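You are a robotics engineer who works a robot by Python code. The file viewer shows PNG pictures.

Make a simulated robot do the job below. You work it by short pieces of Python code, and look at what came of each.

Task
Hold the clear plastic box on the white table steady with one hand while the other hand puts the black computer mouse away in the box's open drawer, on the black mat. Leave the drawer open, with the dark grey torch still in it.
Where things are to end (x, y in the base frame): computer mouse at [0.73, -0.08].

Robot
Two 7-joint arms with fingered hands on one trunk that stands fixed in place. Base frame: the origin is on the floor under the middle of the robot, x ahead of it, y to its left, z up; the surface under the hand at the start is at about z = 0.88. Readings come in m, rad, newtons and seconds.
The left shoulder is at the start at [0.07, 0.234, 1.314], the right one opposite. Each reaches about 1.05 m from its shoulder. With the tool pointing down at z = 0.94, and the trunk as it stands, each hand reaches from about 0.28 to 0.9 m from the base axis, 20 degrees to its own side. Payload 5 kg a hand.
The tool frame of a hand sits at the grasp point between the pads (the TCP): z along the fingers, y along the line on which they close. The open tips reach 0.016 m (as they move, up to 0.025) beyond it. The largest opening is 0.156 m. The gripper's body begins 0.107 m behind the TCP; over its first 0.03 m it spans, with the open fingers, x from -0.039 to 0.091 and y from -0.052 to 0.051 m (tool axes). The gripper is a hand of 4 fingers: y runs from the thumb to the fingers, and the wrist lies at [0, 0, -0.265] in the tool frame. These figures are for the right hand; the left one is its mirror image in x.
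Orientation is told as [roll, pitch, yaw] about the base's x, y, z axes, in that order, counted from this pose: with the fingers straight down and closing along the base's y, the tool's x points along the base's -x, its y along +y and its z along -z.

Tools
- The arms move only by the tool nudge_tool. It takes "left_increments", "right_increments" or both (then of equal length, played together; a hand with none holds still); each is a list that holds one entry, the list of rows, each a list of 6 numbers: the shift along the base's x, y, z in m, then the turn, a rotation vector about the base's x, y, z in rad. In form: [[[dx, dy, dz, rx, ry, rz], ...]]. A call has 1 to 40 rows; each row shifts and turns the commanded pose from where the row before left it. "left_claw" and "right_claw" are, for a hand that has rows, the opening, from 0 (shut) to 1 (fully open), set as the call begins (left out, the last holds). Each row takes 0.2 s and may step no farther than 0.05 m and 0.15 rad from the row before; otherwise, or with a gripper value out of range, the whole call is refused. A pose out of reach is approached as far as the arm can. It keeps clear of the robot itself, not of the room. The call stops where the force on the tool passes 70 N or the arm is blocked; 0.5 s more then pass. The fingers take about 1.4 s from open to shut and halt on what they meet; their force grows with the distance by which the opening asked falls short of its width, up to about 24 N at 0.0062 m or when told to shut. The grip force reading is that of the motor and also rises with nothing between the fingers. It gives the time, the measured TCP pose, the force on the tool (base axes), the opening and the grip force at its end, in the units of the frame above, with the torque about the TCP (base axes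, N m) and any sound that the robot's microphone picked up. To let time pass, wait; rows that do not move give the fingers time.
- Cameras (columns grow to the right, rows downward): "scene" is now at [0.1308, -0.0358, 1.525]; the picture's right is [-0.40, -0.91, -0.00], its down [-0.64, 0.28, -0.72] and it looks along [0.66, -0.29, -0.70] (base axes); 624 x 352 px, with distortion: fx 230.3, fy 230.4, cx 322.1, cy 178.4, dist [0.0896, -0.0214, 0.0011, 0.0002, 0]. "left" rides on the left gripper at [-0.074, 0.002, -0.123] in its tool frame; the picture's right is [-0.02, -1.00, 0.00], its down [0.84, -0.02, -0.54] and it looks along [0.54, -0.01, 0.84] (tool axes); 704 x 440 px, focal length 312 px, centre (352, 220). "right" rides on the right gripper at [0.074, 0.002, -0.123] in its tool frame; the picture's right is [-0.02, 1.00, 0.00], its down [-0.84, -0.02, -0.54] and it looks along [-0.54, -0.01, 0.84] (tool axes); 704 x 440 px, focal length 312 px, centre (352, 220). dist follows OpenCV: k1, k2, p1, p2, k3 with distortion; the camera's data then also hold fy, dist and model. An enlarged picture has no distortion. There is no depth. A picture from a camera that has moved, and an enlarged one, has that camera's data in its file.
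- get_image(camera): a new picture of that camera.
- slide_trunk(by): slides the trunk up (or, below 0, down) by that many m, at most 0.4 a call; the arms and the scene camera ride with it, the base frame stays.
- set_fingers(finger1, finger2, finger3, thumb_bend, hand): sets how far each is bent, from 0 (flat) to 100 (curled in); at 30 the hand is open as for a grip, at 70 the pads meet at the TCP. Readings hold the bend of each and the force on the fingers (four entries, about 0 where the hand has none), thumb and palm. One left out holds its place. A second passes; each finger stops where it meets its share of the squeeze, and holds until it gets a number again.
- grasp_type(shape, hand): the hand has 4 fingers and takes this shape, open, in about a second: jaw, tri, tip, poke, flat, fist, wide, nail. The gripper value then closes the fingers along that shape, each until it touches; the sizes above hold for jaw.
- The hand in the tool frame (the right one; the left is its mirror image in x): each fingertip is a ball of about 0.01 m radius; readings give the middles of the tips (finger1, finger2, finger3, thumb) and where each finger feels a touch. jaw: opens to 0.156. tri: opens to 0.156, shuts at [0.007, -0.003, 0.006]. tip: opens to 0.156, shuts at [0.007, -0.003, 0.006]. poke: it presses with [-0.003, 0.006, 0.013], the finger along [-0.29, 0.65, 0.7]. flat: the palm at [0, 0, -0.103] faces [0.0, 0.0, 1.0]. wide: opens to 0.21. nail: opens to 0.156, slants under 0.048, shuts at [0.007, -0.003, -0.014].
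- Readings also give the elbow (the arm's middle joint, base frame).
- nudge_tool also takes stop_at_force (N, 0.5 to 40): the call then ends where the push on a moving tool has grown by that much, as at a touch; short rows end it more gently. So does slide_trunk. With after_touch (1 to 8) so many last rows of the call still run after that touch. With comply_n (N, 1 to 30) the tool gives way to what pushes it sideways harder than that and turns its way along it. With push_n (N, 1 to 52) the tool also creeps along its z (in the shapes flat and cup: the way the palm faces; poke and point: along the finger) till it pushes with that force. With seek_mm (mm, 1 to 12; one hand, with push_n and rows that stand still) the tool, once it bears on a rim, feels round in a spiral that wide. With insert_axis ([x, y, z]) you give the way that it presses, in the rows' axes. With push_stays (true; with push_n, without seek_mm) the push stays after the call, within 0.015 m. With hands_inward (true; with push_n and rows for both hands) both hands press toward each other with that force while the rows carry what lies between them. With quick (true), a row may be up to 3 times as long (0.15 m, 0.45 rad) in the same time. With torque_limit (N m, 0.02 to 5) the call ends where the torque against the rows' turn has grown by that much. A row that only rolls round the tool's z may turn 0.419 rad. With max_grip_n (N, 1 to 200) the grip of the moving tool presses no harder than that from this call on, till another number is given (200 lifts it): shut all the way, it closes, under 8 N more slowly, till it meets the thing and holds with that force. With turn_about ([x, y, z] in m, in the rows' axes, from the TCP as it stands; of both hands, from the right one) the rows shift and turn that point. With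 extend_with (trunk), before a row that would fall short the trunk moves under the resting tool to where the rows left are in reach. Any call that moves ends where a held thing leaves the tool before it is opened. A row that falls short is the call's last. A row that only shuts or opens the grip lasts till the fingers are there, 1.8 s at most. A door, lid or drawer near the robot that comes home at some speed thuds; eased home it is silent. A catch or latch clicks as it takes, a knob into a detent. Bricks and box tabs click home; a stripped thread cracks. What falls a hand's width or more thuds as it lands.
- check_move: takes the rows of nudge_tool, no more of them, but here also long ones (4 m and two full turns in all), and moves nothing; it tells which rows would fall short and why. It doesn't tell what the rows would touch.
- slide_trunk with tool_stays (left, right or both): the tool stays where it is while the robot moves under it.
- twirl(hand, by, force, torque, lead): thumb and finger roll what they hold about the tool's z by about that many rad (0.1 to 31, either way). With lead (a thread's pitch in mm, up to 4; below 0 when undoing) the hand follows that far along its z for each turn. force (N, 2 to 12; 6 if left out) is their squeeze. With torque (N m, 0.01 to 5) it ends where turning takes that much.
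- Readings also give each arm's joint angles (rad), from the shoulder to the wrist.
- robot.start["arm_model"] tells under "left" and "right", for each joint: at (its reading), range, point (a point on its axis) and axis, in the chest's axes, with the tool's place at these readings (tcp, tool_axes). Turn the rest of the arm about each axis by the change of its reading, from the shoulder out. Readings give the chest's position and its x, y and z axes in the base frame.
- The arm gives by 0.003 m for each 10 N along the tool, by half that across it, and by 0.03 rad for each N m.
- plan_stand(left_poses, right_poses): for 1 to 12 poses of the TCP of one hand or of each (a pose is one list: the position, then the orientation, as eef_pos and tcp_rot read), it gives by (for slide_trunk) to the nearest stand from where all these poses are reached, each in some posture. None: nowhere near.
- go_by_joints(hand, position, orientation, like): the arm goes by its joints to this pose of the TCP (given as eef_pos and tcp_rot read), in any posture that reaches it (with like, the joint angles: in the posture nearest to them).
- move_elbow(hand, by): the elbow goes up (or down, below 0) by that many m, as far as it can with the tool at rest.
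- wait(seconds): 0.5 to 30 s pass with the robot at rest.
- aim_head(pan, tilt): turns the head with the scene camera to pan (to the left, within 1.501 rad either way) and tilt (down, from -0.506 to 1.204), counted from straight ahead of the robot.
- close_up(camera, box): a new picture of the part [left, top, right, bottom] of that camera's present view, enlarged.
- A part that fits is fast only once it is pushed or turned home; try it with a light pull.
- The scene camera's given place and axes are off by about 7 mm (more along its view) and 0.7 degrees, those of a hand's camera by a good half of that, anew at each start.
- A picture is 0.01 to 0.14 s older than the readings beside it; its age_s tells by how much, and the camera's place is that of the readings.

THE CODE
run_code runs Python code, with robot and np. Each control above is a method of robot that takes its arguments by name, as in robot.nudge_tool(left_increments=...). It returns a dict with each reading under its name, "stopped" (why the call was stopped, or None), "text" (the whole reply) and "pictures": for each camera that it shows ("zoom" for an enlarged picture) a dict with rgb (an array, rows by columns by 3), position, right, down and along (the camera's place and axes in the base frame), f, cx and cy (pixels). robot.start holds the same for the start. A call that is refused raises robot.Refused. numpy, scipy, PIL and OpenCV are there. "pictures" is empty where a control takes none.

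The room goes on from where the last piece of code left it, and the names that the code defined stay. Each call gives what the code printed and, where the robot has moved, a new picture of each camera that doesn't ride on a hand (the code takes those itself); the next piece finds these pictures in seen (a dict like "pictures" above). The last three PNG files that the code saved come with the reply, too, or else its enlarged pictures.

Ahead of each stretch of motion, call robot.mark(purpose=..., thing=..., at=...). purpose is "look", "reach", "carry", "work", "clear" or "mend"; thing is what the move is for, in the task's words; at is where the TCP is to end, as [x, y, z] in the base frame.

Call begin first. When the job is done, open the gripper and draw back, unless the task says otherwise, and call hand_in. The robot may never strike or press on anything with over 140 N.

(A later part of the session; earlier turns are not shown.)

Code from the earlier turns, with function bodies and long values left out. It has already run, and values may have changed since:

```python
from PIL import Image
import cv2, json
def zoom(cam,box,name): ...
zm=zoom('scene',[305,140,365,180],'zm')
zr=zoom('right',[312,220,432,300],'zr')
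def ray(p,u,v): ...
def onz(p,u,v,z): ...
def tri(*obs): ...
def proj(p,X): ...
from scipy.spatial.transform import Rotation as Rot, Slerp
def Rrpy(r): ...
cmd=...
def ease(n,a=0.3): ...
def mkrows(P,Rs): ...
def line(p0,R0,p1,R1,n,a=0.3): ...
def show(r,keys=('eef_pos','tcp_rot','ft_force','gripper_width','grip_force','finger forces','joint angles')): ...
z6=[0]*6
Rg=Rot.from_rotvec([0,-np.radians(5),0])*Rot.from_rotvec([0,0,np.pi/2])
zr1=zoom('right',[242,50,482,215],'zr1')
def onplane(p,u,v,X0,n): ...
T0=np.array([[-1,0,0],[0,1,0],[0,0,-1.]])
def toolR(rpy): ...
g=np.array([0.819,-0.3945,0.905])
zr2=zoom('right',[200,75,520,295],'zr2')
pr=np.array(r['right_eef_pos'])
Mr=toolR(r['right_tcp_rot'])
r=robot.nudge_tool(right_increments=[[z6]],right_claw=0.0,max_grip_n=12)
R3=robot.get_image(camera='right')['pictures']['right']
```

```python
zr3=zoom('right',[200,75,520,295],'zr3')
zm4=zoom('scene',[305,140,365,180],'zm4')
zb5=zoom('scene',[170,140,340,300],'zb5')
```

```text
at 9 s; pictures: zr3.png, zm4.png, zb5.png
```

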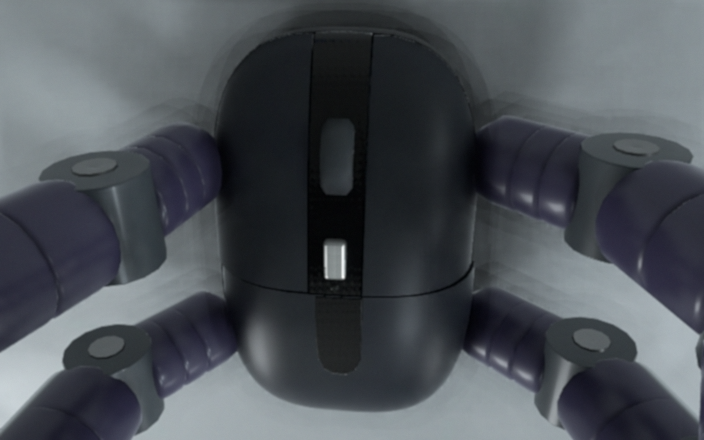

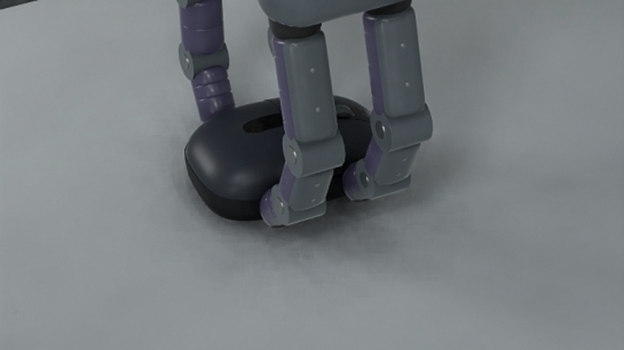

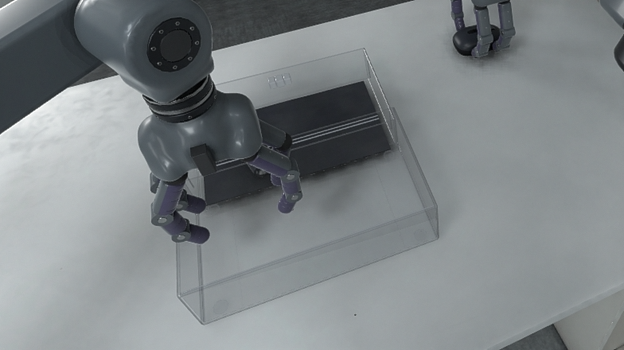

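```python
pr=np.array(r['right_eef_pos']);Mr=toolR(r['right_tcp_rot'])
for nm,(u,v,off) in dict(Rpip=(600,197,.035),Rpip_out=(651,212,.035),Ldip=(232,158,.034),Rdip=(503,150,.034)).items():
    print('Rcam',nm,(Mr.T@(onplane(R3,u,v,pr+Mr[:,0]*off,Mr[:,0])-pr)).round(4))
def bez(ctrl,R0,R1,n,a=0.25,r0=0.1,r1=1.0):
    ctrl=np.array(ctrl,float);t=np.linspace(0,1,400)
    from math import comb
    k=len(ctrl)-1
    C=sum(comb(k,i)*((1-t)**(k-i)*t**i)[:,None]*ctrl[i] for i in range(k+1))
    L=np.concatenate([[0],np.cumsum(np.linalg.norm(np.diff(C,axis=0),axis=1))]);L/=L[-1]
    s=ease(n,a);P=[np.array([np.interp(x,L,C[:,j]) for j in range(3)]) for x in s]
    rv=(R1*R0.inv()).as_rotvec()
    w=np.clip((s-r0)/(r1-r0),0,1)
    Rs=[Rot.from_rotvec(rv*x)*R0 for x in w]
    return mkrows(P,Rs),np.array(P)
Rp=Rrpy([-np.radians(7),0,-np.radians(2)])
hov2=np.array([0.731,-0.072,1.012])
rows,P=bez([g,g+[0,0,0.14],[0.76,-0.28,1.055],hov2],Rg,Rp,19,0.22,0.06,1.0)
print(P.round(3));print(np.linalg.norm(np.array(rows)[:,3:],axis=1).round(3))
print(robot.check_move(right_increments=[rows+[[0,0,-0.1,0,0,0],[0,0,0.15,0,0,0]]])['text'])
```

```text
Rcam Rpip [ 0.035   0.0622 -0.0585]
Rcam Rpip_out [ 0.035   0.0688 -0.0658]
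Rcam Ldip [ 0.034  -0.0402 -0.0242]
Rcam Rdip [ 0.034   0.0532 -0.0228]
[[ 0.819 -0.394  0.905]
 [ 0.819 -0.394  0.91 ]
 [ 0.819 -0.394  0.922]
 [ 0.818 -0.392  0.94 ]
 [ 0.815 -0.385  0.964]
 [ 0.809 -0.373  0.987]
 [ 0.802 -0.356  1.006]
 [ 0.794 -0.334  1.019]
 [ 0.786 -0.31   1.027]
 [ 0.778 -0.285  1.032]
 [ 0.77  -0.26   1.034]
 [ 0.763 -0.234  1.034]
 [ 0.756 -0.208  1.033]
 [ 0.751 -0.182  1.03 ]
 [ 0.745 -0.156  1.027]
 [ 0.74  -0.13   1.023]
 [ 0.736 -0.106  1.019]
 [ 0.733 -0.089  1.015]
 [ 0.732 -0.077  1.013]
 [ 0.731 -0.072  1.012]]
[0.    0.    0.043 0.101 0.11  0.11  0.11  0.11  0.11  0.11  0.11  0.11
 0.11  0.11  0.11  0.101 0.075 0.048 0.022]
every row is in reach
right fingertips at the last pose, as now bent (base frame): [[0.71, -0.037, 1.053], [0.754, -0.037, 1.052], [0.752, -0.11, 1.061], [0.708, -0.107, 1.061]]
at 9 s; pictures: scene
```

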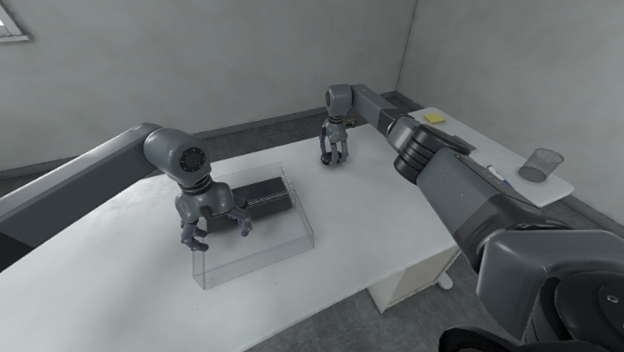

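```python
robot.mark(purpose='carry',thing='black computer mouse',at=[0.73,-0.076,0.913])
r=robot.nudge_tool(right_increments=[rows])
cmd['right']=[hov2.copy(),Rp]
print(r['text'])
R4=robot.get_image(camera='right')['pictures']['right'];Image.fromarray(R4['rgb']).save('R4.png')
zb6=zoom('scene',[200,130,340,240],'zb6')
```

```text
time: 10.8
left_eef_pos: [0.5582, 0.0588, 0.9828]
left_tcp_rot: [0.005, -0.002, 0.0]
left_ft_force: [-1.5, -0.3, 8.6]
left_still pressing with: 8
left_moment: [0.06, -0.02, 0.02]
left_gripper_width: 0.0785
left_grip_force: 0.1
left_shape: jaw
left_bend: [50.0, 50.0, 51.0, 50.0]
left_finger forces: [4.7, 0.1, 3.1, 0.1, 0.0, 0.0]
left_fingertips: [[-0.0221, 0.0487, 0.0059], [0.0227, 0.0487, 0.0068], [0.0222, -0.048, 0.0068], [-0.022, -0.049, 0.0065]]
left_touch: [[-0.0209, 0.051, 0.0187], -, [0.0225, -0.0488, 0.0171], -]
left_joint angles: [1.22, 0.672, -1.295, 1.691, -1.838, 1.655, -0.6]
left_elbow: [0.3515, 0.4281, 1.2226]
right_eef_pos: [0.8028, -0.3547, 1.0081]
right_tcp_rot: [-0.103, -0.002, 1.202]
right_ft_force: [0.2, 0.2, -1.1]
right_moment: [0.02, 0.02, 0.0]
right_gripper_width: 0.0441
right_grip_force: 11.6
right_shape: jaw
right_bend: [66.0, 57.0, 56.0, 60.0]
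right_finger forces: [0.0, 9.6, 9.7, 0.0, 0.0, 0.0]
right_fingertips: [[0.0218, 0.0199, 0.0024], [-0.0227, 0.0358, 0.0061], [-0.0211, -0.0371, 0.0057], [0.0224, -0.0228, 0.0029]]
right_touch: [-, [-0.0217, 0.0304, 0.0041], [-0.0213, -0.0305, 0.0076], -]
right_joint angles: [1.285, 0.644, -1.035, 0.822, -2.03, 1.576, 0.459]
right_elbow: [0.3621, -0.421, 1.2455]
right joints allow a turn about the tool's z of: [2.618, -3.491]
trunk travel left (down, up): [-0.7, 0.24]
chest position: [-0.0002, -0.0016, 1.3136]
chest axes: [[1.0, 0.0001, 0.0004], [-0.0001, 1.0, 0.0012], [-0.0004, -0.0012, 1.0]]
head pan, tilt: [-0.415, 0.768]
heard: click, click, click, click
stopped in row 8 (right hand): the held thing left the tool; the commanded pose is now the measured one
at 12 s; pictures: scene, R4.png, zb6.png
```

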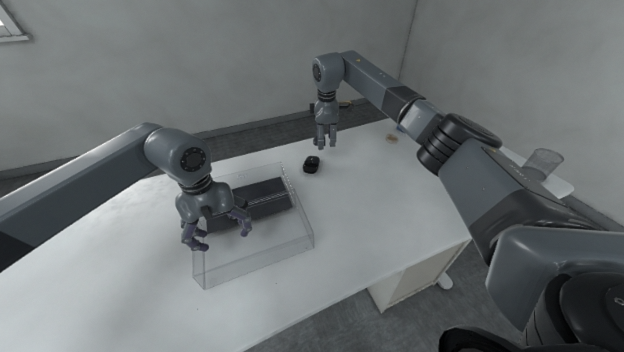

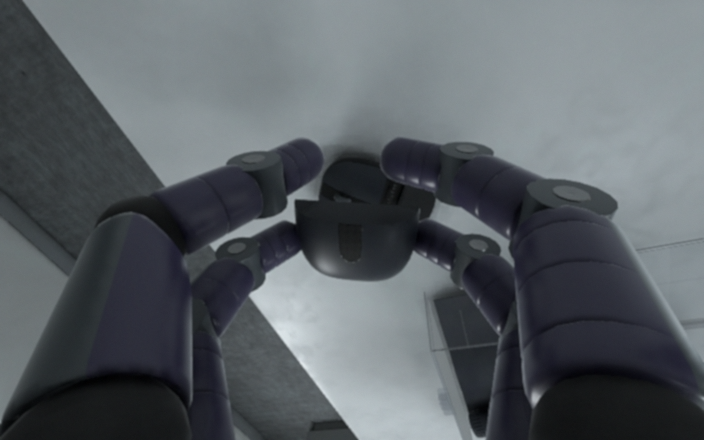

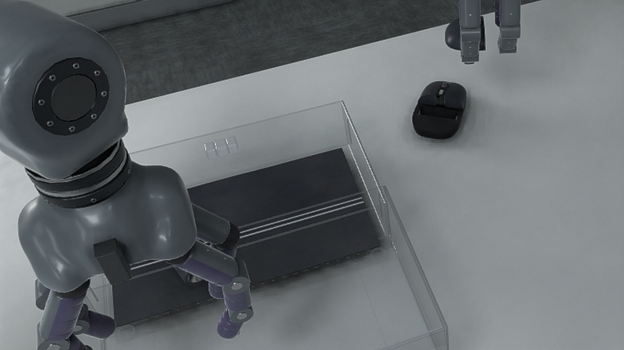

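```python
za=zoom('scene',[290,148,335,182],'za')
zc=zoom('right',[270,130,450,295],'zc')
zd=zoom('scene',[300,115,355,160],'zd')
```

```text
at 15 s; pictures: za.png, zc.png, zd.png
```

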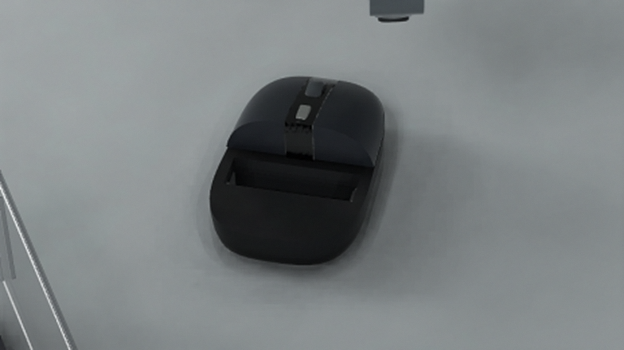

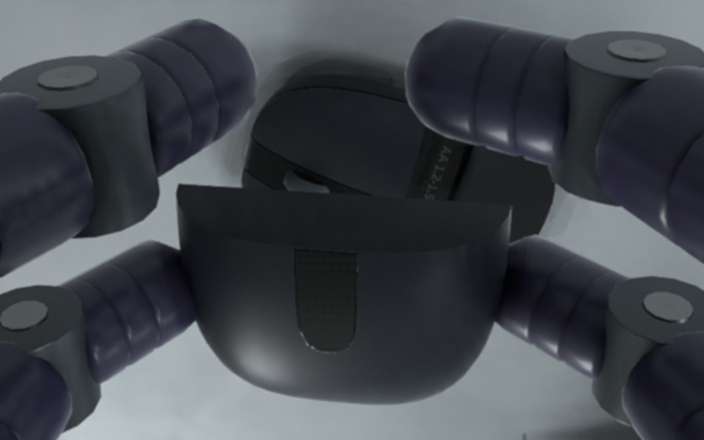

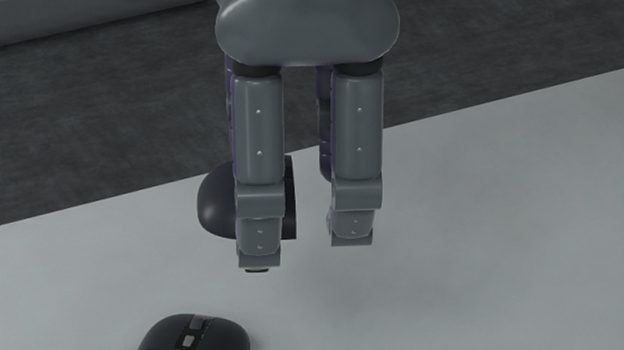

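```python
ze=zoom('scene',[260,110,440,230],'ze')
zf=zoom('scene',[200,190,480,352],'zf')
R5=robot.get_image(camera='right')['pictures']['right']
im=np.clip((R5['rgb']/255.)**0.6*255,0,255).astype(np.uint8)
Image.fromarray(im).resize((1408,880),Image.LANCZOS).save('R5.png')
```

```text
at 19 s; pictures: ze.png, zf.png, R5.png
```

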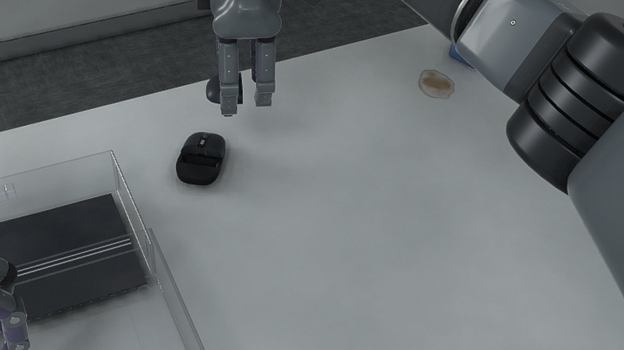

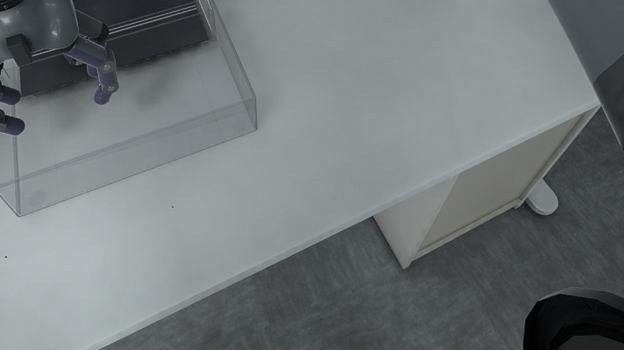

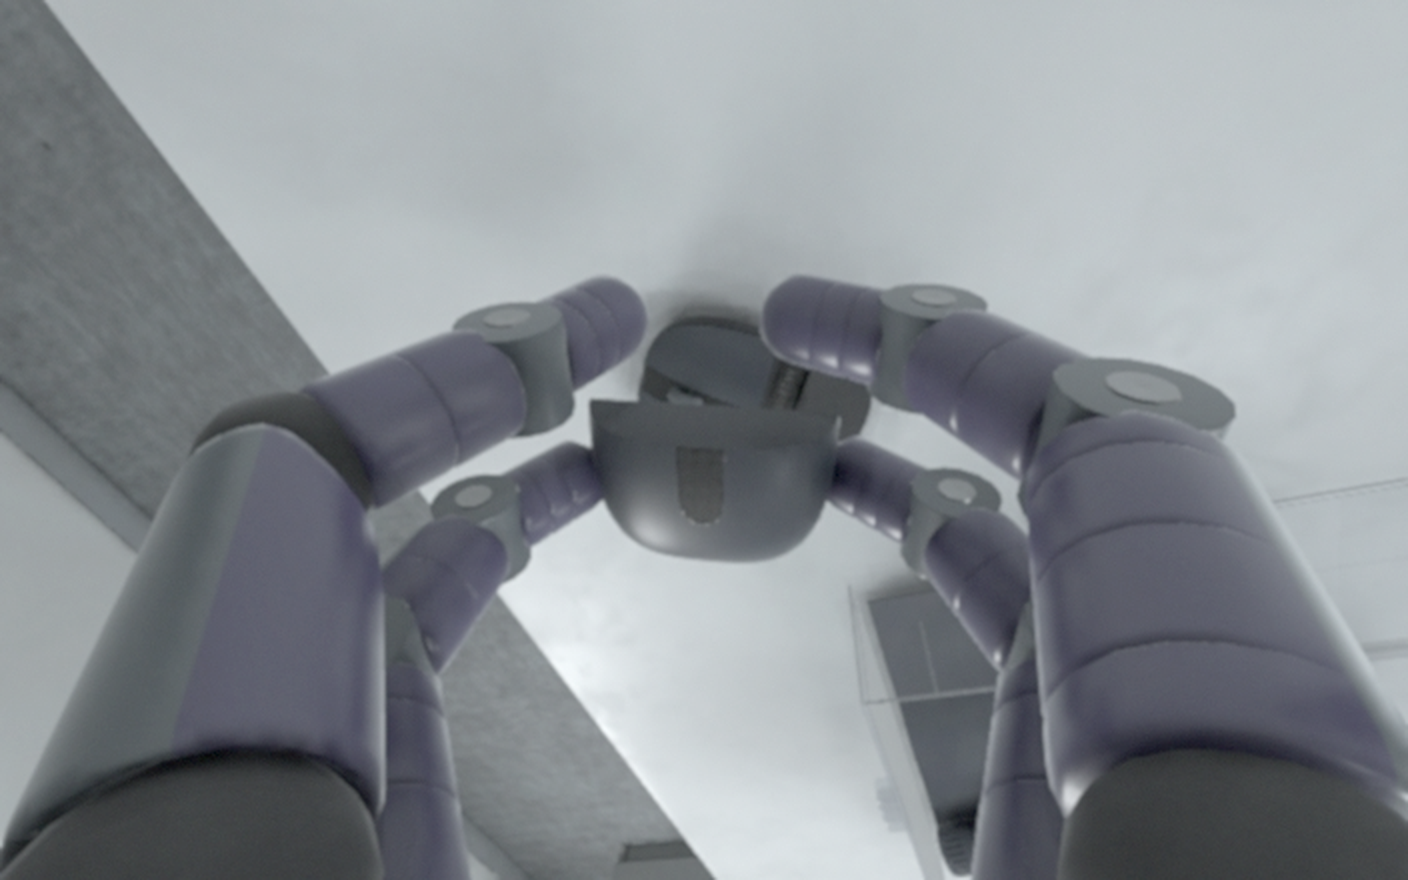

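```python
def enh(p,name,box=None,s=2,gam=0.55,grid=True,pts=None):
    im=p['rgb'].astype(float)/255
    im=np.clip(im**gam*255,0,255).astype(np.uint8)
    if box is None: box=[0,0,im.shape[1],im.shape[0]]
    c=im[box[1]:box[3],box[0]:box[2]]
    c=cv2.resize(c,None,fx=s,fy=s,interpolation=cv2.INTER_CUBIC)
    if grid:
        for u in range((box[0]//50+1)*50,box[2],50):
            x=int((u-box[0]+.5)*s);cv2.line(c,(x,0),(x,10),(255,0,0),1);cv2.putText(c,str(u),(x+2,20),0,0.4,(255,0,0),1)
        for v in range((box[1]//50+1)*50,box[3],50):
            y=int((v-box[1]+.5)*s);cv2.line(c,(0,y),(10,y),(255,0,0),1);cv2.putText(c,str(v),(12,y+4),0,0.4,(255,0,0),1)
    if pts is not None:
        for (u,v) in pts:
            cv2.circle(c,(int(round((u-box[0]+.5)*s-.5)),int(round((v-box[1]+.5)*s-.5))),2,(255,255,0),-1)
    Image.fromarray(c).save(name+'.png')
enh(za,'e1',[180,50,420,290],4)
enh(zc,'e2',[150,60,570,420],2.5)
enh(zm,'e3',[170,70,410,250],4)
```

```text
at 19 s; pictures: e1.png, e2.png, e3.png
```

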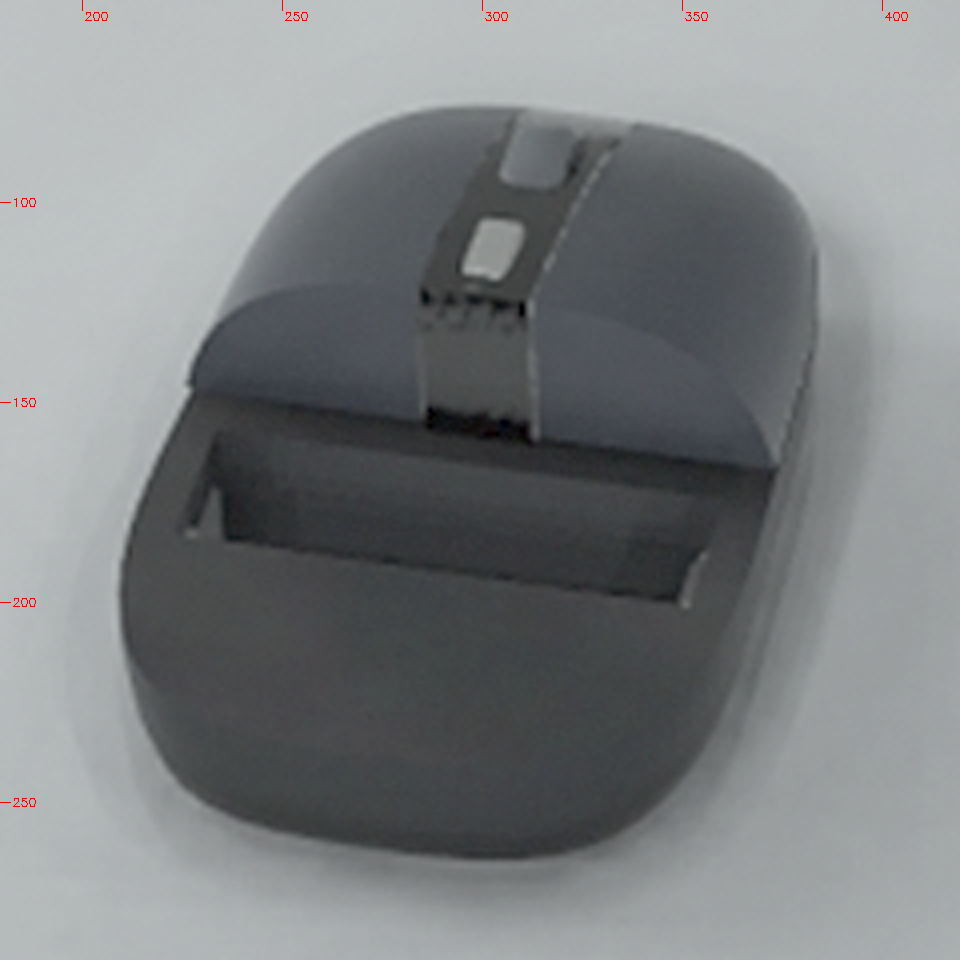

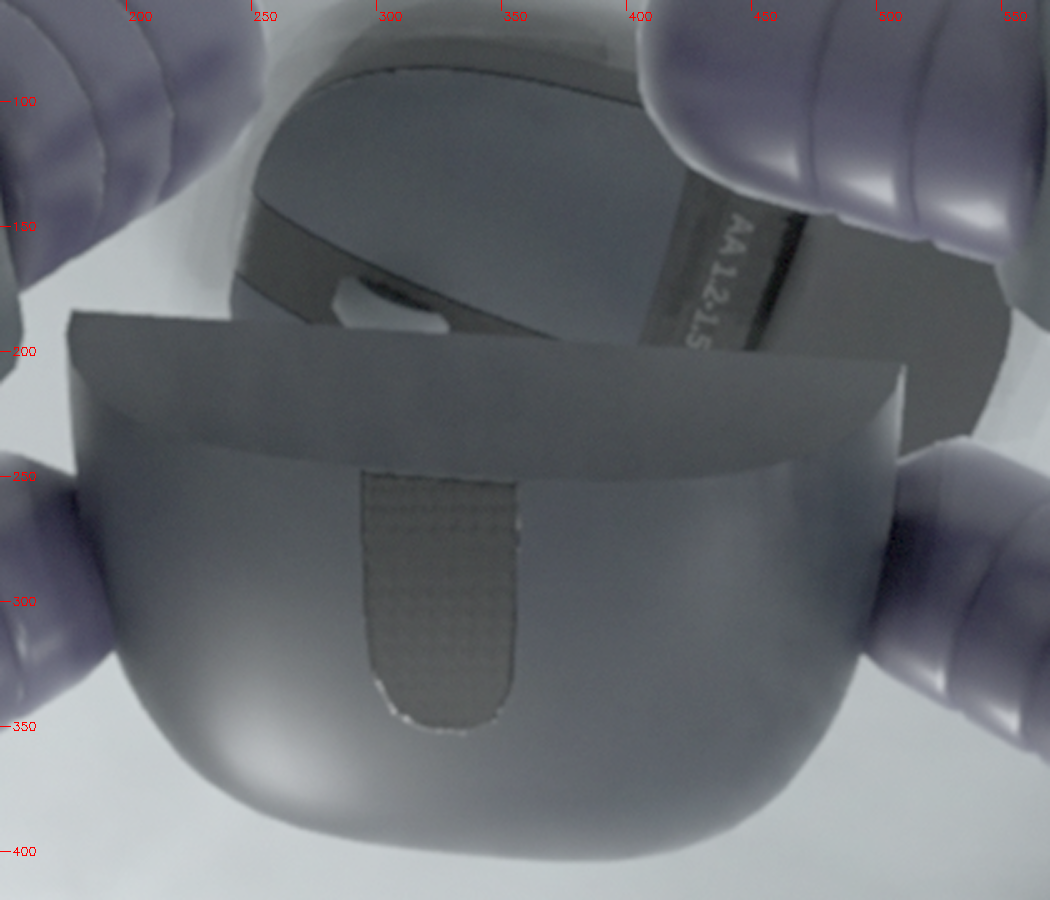

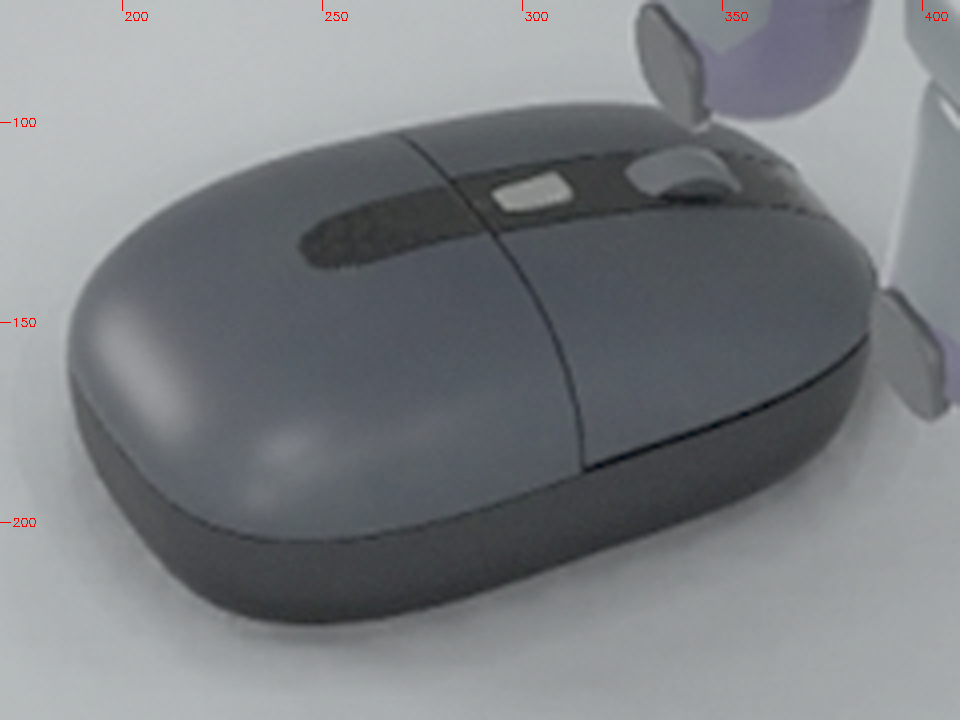

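```python
enh(zr,'e1',[130,90,580,370],2.5)
enh(zr1,'e2',[200,10,500,430],2.5)
enh(zr2,'e3',[200,10,500,430],2.5)
```

```text
at 19 s; pictures: e1.png, e2.png, e3.png
```

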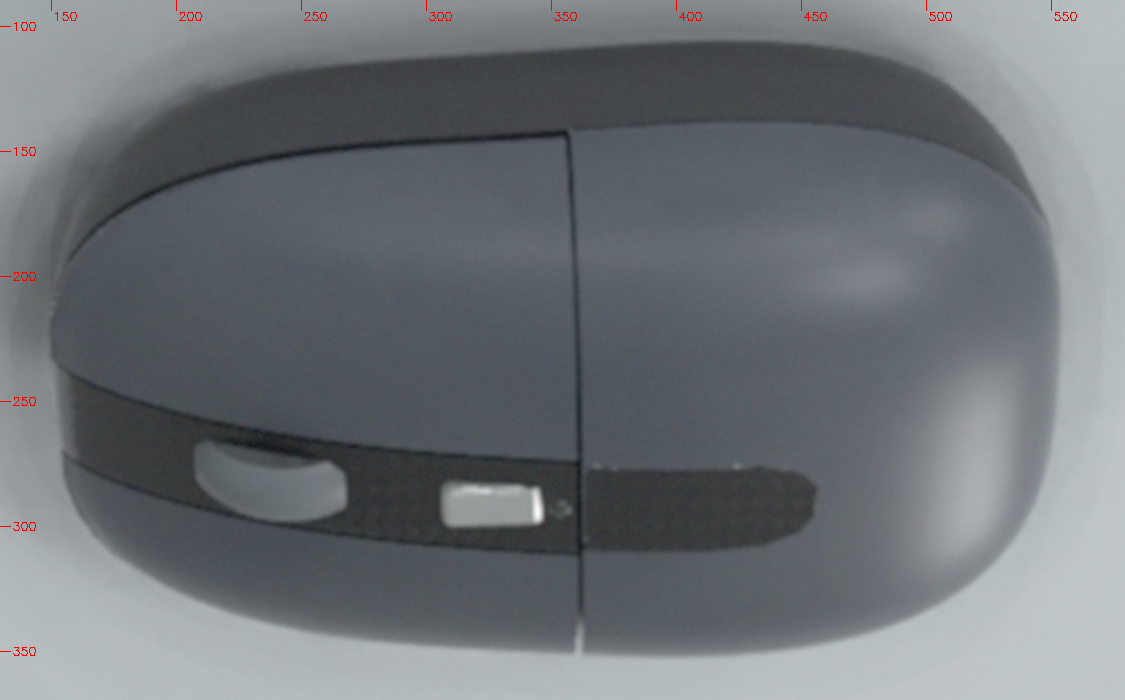

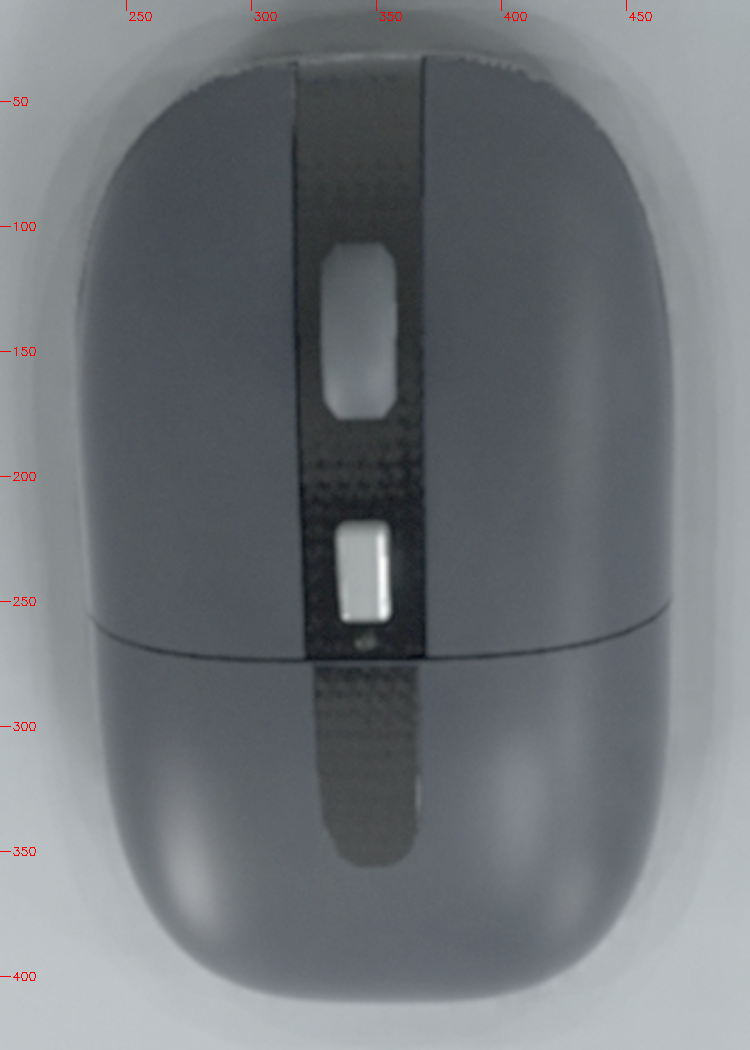

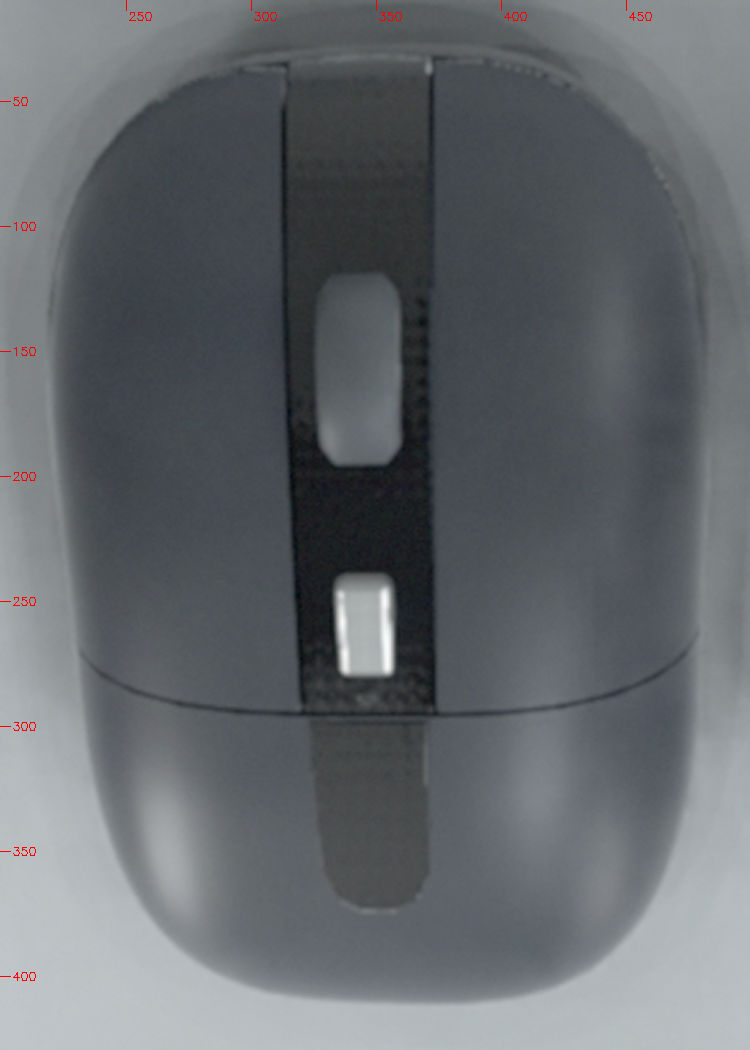

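```python
from scipy.optimize import least_squares
rH=r
camT_pos=np.array([0.074,0.002,-0.123])
def camcorr(p,c,hand):
    # correction in the camera's own axes
    A=np.stack([p['right'],p['down'],p['along']],1)
    return p['position']+A@c[:3], A@Rot.from_rotvec(c[3:]).as_matrix()
def pj(p,c,X):
    o,A=camcorr(p,c,None); d=A.T@(X-o); return np.array([p['cx']+p['f']*d[0]/d[2],p['cy']+p['f']*d[1]/d[2]])
def model(m):
    w,s1,s2,h,e,he,b,hb,n,hn=m
    return dict(CL=(0,w,0),CR=(0,-w,0),SL=(0,s1,h),SR=(0,-s1,h),TL=(-.0003,s2,h),TR=(-.0003,-s2,h),E=(-e,0,he),B=(b,0,hb),NL=(n,s1,hn),NR=(n,-s1,hn),DL=(0,s1,0),DR=(0,-s1,0))
obs=[('orig',zr,'h',dict(CR=(356.7,141.9),SR=(361.5,274.7),SL=(361.9,311.1),TR=(362.7,277.1),TL=(362.7,309.1),E=(456.3,290.3),B=(326.3,291.5),NR=(151.5,235.1),NL=(154.7,270.3))),
('orig',zr1,'h',dict(SL=(321.5,273.1),SR=(369.9,272.7),TL=(325.1,274.3),TR=(367.1,273.9),E=(347.1,356.3),B=(345.1,238.3),NL=(317.9,34.3),NR=(369.5,31.9))),
('orig',zr2,'h',dict(SL=(320.3,294.7),SR=(373.9,295.1),TL=(323.9,296.3),TR=(370.3,296.3),E=(350.7,374.3),B=(345.5,259.1),NL=(314.3,35.5),NR=(372.3,32.7))),
('orig',zm,'s',dict(CR=(315.5,187),SL=(281.8,114.5),SR=(293.8,128.5),E=(244,131),B=(302.5,117.3))),
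('body',za,'s',dict(CL=(226.3,147),CR=(373.5,166.5),SL=(284.3,121.5),SR=(312.5,124.5),B=(303,111.3),DL=(285.5,156.5),DR=(314,160))),
('body',zc,'h',dict(NR=(252.3,136.3),NL=(244.7,169.5))),
('cover',zc,'h',dict(CL=(178.3,183.9),CR=(511.9,205.5),TL=(293.9,247.9),TR=(356.3,251.9),E=(326.3,352.3))),
('cover',zd,'s',dict(CR=(297,239)))]
pH=np.array(rH['right_eef_pos']);RH=Rrpy(rH['right_tcp_rot'])
tipobs=[([0.765,-0.4175,0.895],(592,160)),([0.765,-0.3729,0.8956],(557,322)),([0.8749,-0.3739,0.9047],(137,328)),([0.8732,-0.4183,0.9041],(101,166))]
def unpack(x):
    return dict(m=x[:10],ch=x[10:16],cs=x[16:22],orig=(np.array([x[22],x[23],x[24]]),Rrpy([0,0,x[25]])),
      body=(np.array([x[26],x[27],x[24]]),Rrpy([0,0,x[28]])),cover=(x[29:32],Rrpy(x[32:35])),j=x[35:].reshape(-1,6))
def res(x):
    U=unpack(x);M=model(U['m']);out=[]
    for i,(nm,p,c,o) in enumerate(obs):
        t,R_=U[nm];cc=(U['ch'] if c=='h' else U['cs'])+U['j'][i]
        for k,uv in o.items(): out+=list((pj(p,cc,t+R_.apply(M[k]))-uv)/1.0)
    for X,uv in tipobs: out+=list((pj(zr2,U['ch']+U['j'][2],np.array(X))-uv)/4)
    out+=list(U['ch']/np.array([.003]*3+[.005]*3))+list(U['cs']/np.array([.005,.005,.008]+[.009]*3))
    out+=list((U['j']/np.array([.0006]*3+[.0015]*3)).ravel())
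    return np.array(out)
x0=np.concatenate([[.03,.006,.005,.015,.022,.015,.008,.016,.048,.003],np.zeros(12),[.819,-.392,.9,-np.pi/2],[.8,-.29,-.5],pH,[0,0,1.2-np.pi],np.zeros(6*len(obs))])
sol=least_squares(res,x0,x_scale=0.001);U=unpack(sol.x)
print('cost',sol.cost,'max',np.abs(sol.fun).max())
print('model',U['m'].round(4));print('ch',U['ch'].round(4),'cs',U['cs'].round(4))
for k in('orig','body','cover'): print(k,U[k][0].round(4),np.degrees(U[k][1].as_euler('xyz')).round(1))
cov=np.linalg.inv(sol.jac.T@sol.jac);print('sd',np.sqrt(np.diag(cov))[22:35].round(4))
# cover in hand (hand frame = rpy frame)
tc=RH.inv().apply(U['cover'][0]-pH);Rc=RH.inv()*U['cover'][1]
print('cover in hand',tc.round(4),np.degrees(Rc.as_euler('xyz')).round(1))
Rt=U['body'][1]*Rc.inv();pt=U['body'][0]-Rt.apply(tc)
print('target hand',pt.round(4),np.degrees(Rt.as_euler('xyz')).round(1))
for t in rH['right_fingertips']: print((pt+Rt.apply(T0@np.array(t))).round(4))
```

```text
cost 14.1969147837551 max 1.6983624572083897
model [0.0308 0.0058 0.0051 0.0181 0.0223 0.0183 0.0084 0.0173 0.0502 0.0017]
ch [-0.0013  0.0008 -0.0009  0.0016 -0.0036 -0.    ] cs [ 0.002   0.0007  0.0005 -0.0014  0.006   0.0011]
orig [ 0.8183 -0.3948  0.8999] [  0.    0.  -89.2]
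body [ 0.8169 -0.2983  0.8999] [  0.    0.  -35.6]
cover [ 0.8047 -0.3542  1.0018] [  -2.6    0.2 -111.7]
sd [0.0005 0.0006 0.0011 0.0045 0.0011 0.0011 0.0147 0.001  0.0009 0.0014
 0.0083 0.013  0.0069]
cover in hand [ 0.0011 -0.001  -0.0064] [ -8.5   0.  179.4]
target hand [ 0.8167 -0.3005  0.9061] [-8.50e+00  1.00e-01  1.45e+02]
[ 0.8235 -0.3288  0.9008]
[ 0.7783 -0.3158  0.8947]
[ 0.8209 -0.2577  0.9059]
[ 0.8482 -0.2945  0.9066]
at 19 s; pictures: none, as the robot has not moved
```

```python
fw=U['body'][1].apply([1,0,0])
hov3=pt+np.array([0,0,0.026])-fw*0.003
rows=line(pH,RH,hov3,Rt,13,0.25)
print(np.linalg.norm(np.array(rows)[:,3:],axis=1).max())
print(robot.check_move(right_increments=[rows+[[0,0,-0.027,0,0,0]]])['text'])
robot.mark(purpose='mend',thing='black computer mouse (its cover)',at=pt.round(4).tolist())
r=robot.set_fingers(finger1=48,thumb_bend=48,hand='right')
print({k:v for k,v in r.items() if k.startswith('right') or k in('stopped','heard')})
```

```text
0.1297143696563569
every row is in reach
right fingertips at the last pose, as now bent (base frame): [[0.821, -0.327, 0.901], [0.777, -0.315, 0.894], [0.818, -0.256, 0.905], [0.846, -0.292, 0.906]]
{'stopped': None, 'right_eef_pos': [0.8024, -0.3546, 1.0091], 'right_tcp_rot': [-0.105, 0.0, 1.204], 'right_ft_force': [-0.3, -0.2, -0.4], 'right_mean force': [-0.14, -0.06, 0.26], 'right_moment': [0.0, 0.02, 0.07], 'right_gripper_width': 0.0772, 'right_grip_force': 4.7, 'right_shape': 'fingers', 'right_bend': [54.0, 57.0, 56.0, 48.0], 'right_finger forces': [0.0, 5.0, 5.0, 0.1, 0.0, 0.1], 'right_fingertips': [[0.0219, 0.0398, 0.0067], [-0.0216, 0.0362, 0.0044], [-0.0211, -0.0371, 0.0057], [0.0226, -0.0524, 0.0061]], 'right_touch': [None, [-0.0216, 0.0302, 0.0023], [-0.0219, -0.0304, 0.0082], None], 'right_joint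 angles': [1.285, 0.644, -1.035, 0.82, -2.03, 1.576, 0.456], 'right_elbow': [0.3621, -0.421, 1.2455]}
at 22 s; pictures: scene
```

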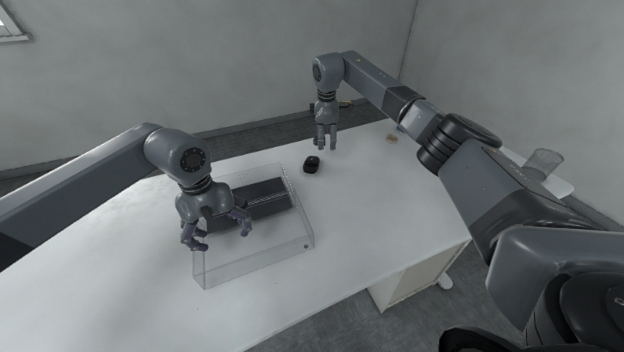

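```python
r=robot.nudge_tool(right_increments=[rows])
cmd['right']=[hov3.copy(),Rt]
def rshow(r): print({k:v for k,v in r.items() if k.startswith('right') and 'elbow' not in k or k in('time','stopped','heard','left_ft_force','left_still pressing with','left_eef_pos')})
rshow(r)
r5=r
z5=zoom('right',[240,110,480,300],'z5');s5=zoom('scene',[285,135,345,185],'s5')
enh(z5,'e1',[120,0,580,440],2.2)
enh(s5,'e2',[150,40,470,350],3)
```

```text
{'stopped': None, 'time': 25.2, 'left_eef_pos': [0.5596, 0.0611, 0.9826], 'left_ft_force': [0.0, 0.9, 7.7], 'left_still pressing with': 8, 'right_eef_pos': [0.8139, -0.2991, 0.9332], 'right_tcp_rot': [-0.154, 0.0, 2.533], 'right_ft_force': [-0.3, -0.2, 0.0], 'right_moment': [0.01, 0.01, -0.01], 'right_gripper_width': 0.0771, 'right_grip_force': 5.3, 'right_shape': 'fingers', 'right_bend': [54.0, 57.0, 56.0, 48.0], 'right_finger forces': [0.0, 4.9, 4.9, 0.0, 0.0, 0.0], 'right_fingertips': [[0.0219, 0.0398, 0.0067], [-0.0216, 0.0362, 0.0044], [-0.0211, -0.0371, 0.0057], [0.0226, -0.0524, 0.0061]], 'right_touch': [None, [-0.0223, 0.0301, 0.003], [-0.0221, -0.0297, 0.0078], None], 'right_joint angles': [1.22, 0.543, -1.066, 0.658, -1.88, 1.429, -0.925], "right joints allow a turn about the tool's z of": [3.84, -2.094]}
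at 25 s; pictures: scene, s5.png, e1.png, e2.png
```

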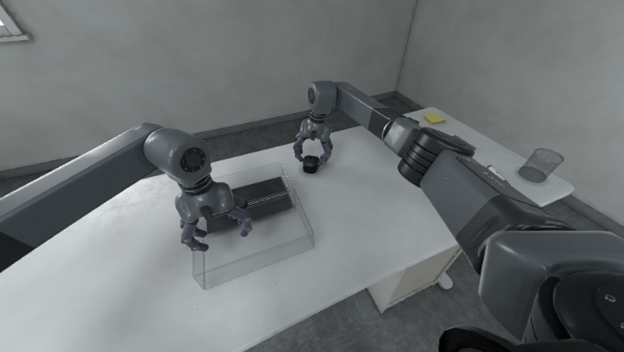

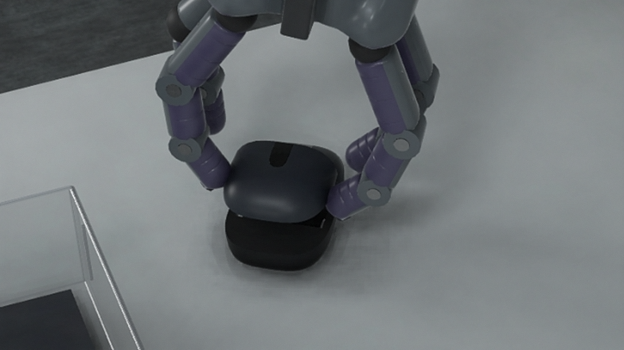

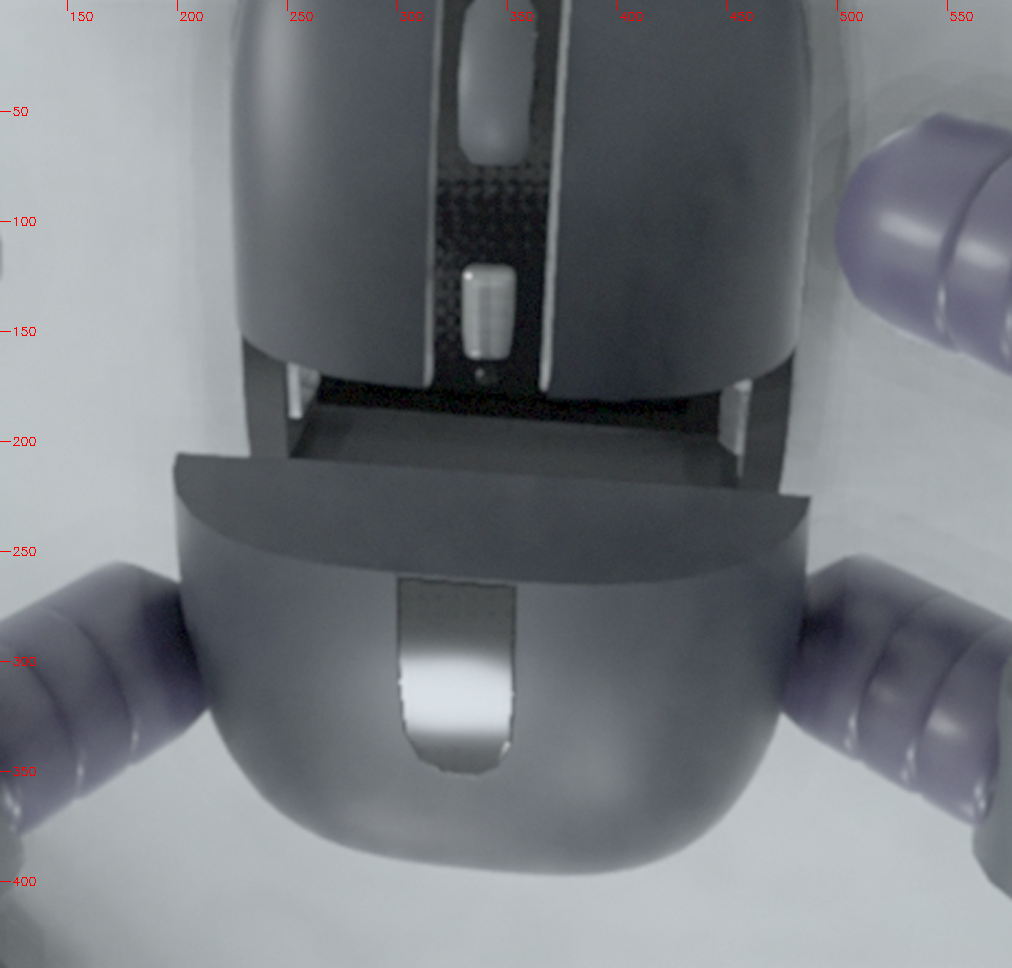

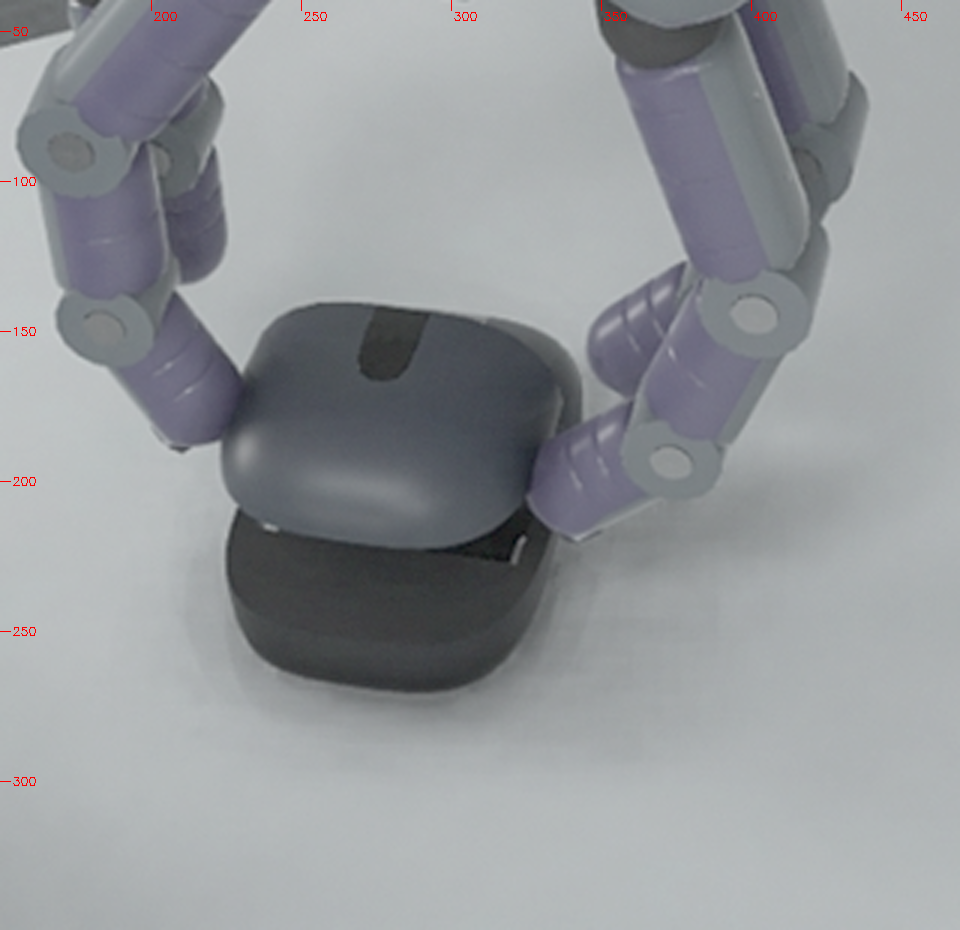

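```python
z5b=zoom('right',[240,30,480,180],'z5b')
enh(z5b,'e1',[150,0,560,440],2.2)
```

```text
at 25 s; pictures: z5b.png, e1.png
```

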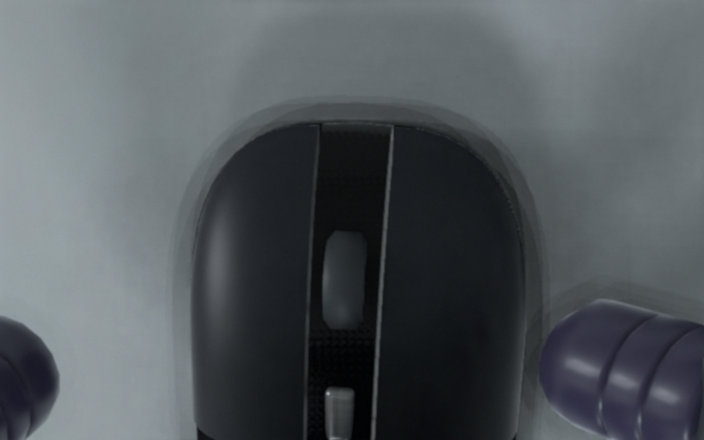

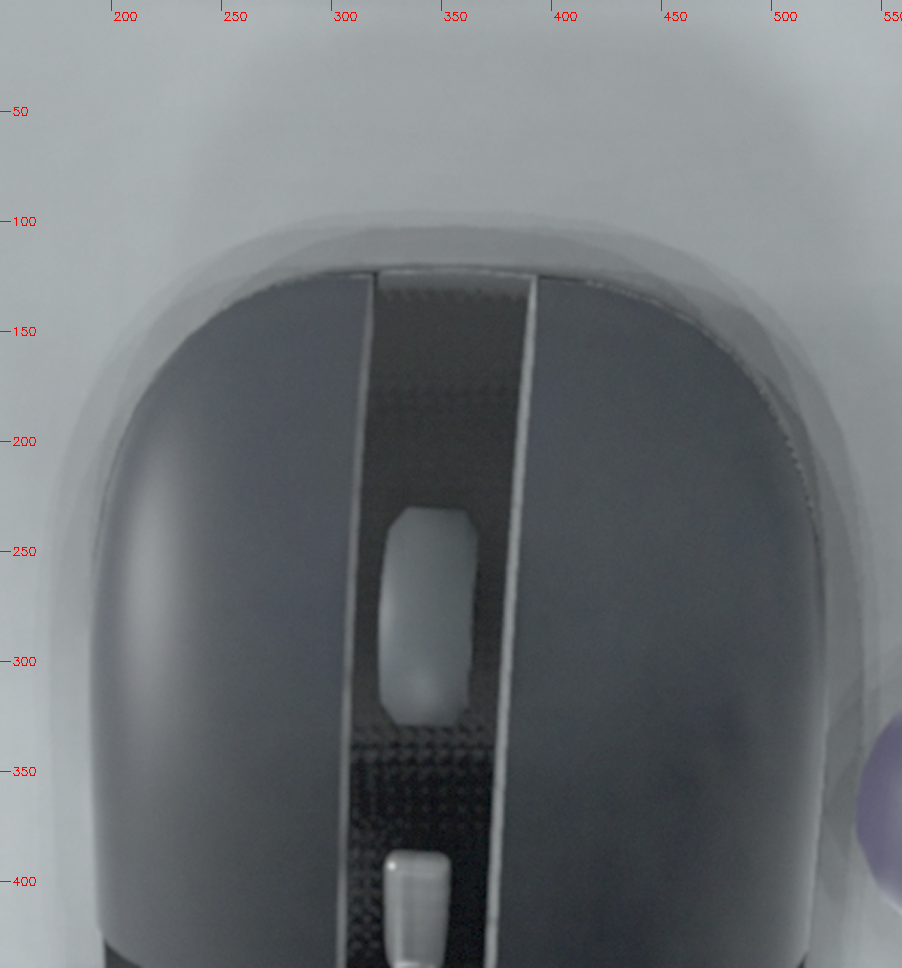

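```python
def conv(src,dst,uv):
    return ((uv[0]-src['cx'])/src['f']*dst['f']+dst['cx'],(uv[1]-src['cy'])/src['f']*dst['f']+dst['cy'])
obs2=obs+[('body',z5,'h',dict(SL=(313.6,175.4),SR=(367.7,177.2),B=(341.3,140.9),CL=(230,153.1),NL=conv(z5b,z5,(319.5,124)),NR=conv(z5b,z5,(391.8,125)))),
 ('cover2',z5,'h',dict(CL=(200,205.4),CR=(488.1,225),TL=(300.4,261.8),TR=(354,265.4),E=(331.3,350.9))),
 ('cover2',s5,'s',dict(TL=(274.2,142.2),TR=(292.8,144.2),E=(275.8,166.5)))]
jidx=[0,1,2,3,4,5,5,4,6,6,7]
def unpack2(x):
    return dict(m=x[:10],ch=x[10:16],cs=x[16:22],orig=(np.array([x[22],x[23],x[24]]),Rrpy([0,0,x[25]])),
      body=(np.array([x[26],x[27],x[24]]),Rrpy([0,0,x[28]])),cover=(x[29:32],Rrpy(x[32:35])),cover2=(x[35:38],Rrpy(x[38:41])),j=x[41:].reshape(-1,6))
def res2(x):
    U=unpack2(x);M=model(U['m']);out=[]
    for i,(nm,p,c,o) in enumerate(obs2):
        t,R_=U[nm];cc=(U['ch'] if c=='h' else U['cs'])+U['j'][jidx[i]]
        for k,uv in o.items(): out+=list((pj(p,cc,t+R_.apply(M[k]))-uv)/1.0)
    for X,uv in tipobs: out+=list((pj(zr2,U['ch']+U['j'][2],np.array(X))-uv)/4)
    out+=list(U['ch']/np.array([.003]*3+[.005]*3))+list(U['cs']/np.array([.005,.005,.008]+[.009]*3))
    out+=list((U['j']/np.array([.0006]*3+[.0015]*3)).ravel())
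    return np.array(out)
x0=np.concatenate([sol.x[:35],[.815,-.297,.926,0,0,-.62],np.zeros(48)])
sol2=least_squares(res2,x0,x_scale=0.001);U2=unpack2(sol2.x)
print('cost',sol2.cost,'max',np.abs(sol2.fun).max())
print('model',U2['m'].round(4))
for k in('orig','body','cover','cover2'): print(k,U2[k][0].round(4),np.degrees(U2[k][1].as_euler('xyz')).round(1))
tb,Rb=U2['body'];tcv,Rcv=U2['cover2']
print('cover in body frame',Rb.inv().apply(tcv-tb).round(4),np.degrees((Rb.inv()*Rcv).as_euler('xyz')).round(1))
p5=np.array(r5['right_eef_pos']);R5_=Rrpy(r5['right_tcp_rot'])
tc=R5_.inv().apply(tcv-p5);Rc=R5_.inv()*Rcv
print('cover in hand',tc.round(4),np.degrees(Rc.as_euler('xyz')).round(1))
Rt2=Rb*Rc.inv();pt2=tb-Rt2.apply(tc)
print('target hand',pt2.round(4),np.degrees(Rt2.as_euler('xyz')).round(1))
for t in r5['right_fingertips']: print(Rb.inv().apply(pt2+Rt2.apply(T0@np.array(t))-tb).round(4))
```

```text
cost 127.30675092118625 max 11.198055905107736
model [0.0307 0.0059 0.0052 0.0172 0.0222 0.0178 0.0086 0.0166 0.0507 0.    ]
orig [ 0.818  -0.3939  0.8996] [  0.    0.  -88.8]
body [ 0.8164 -0.2983  0.8996] [  0.   0. -35.]
cover [ 0.8045 -0.3539  1.0021] [  -2.7   -1.8 -111.4]
cover2 [ 0.8129 -0.2967  0.9258] [ -0.   -2.7 -35.2]
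cover in body frame [-0.0038 -0.0007  0.0263] [-0.  -2.7 -0.2]
cover in hand [ 0.0022 -0.0003 -0.0075] [  -8.8   -2.7 -179.9]
target hand [ 0.8177 -0.3009  0.9068] [ -8.8  -2.7 145.4]
[ 0.024  -0.0396 -0.0065]
[-0.0193 -0.0366 -0.0016]
[-0.0188  0.036   0.0083]
[0.0249 0.0515 0.0082]
at 25 s; pictures: none, as the robot has not moved
```

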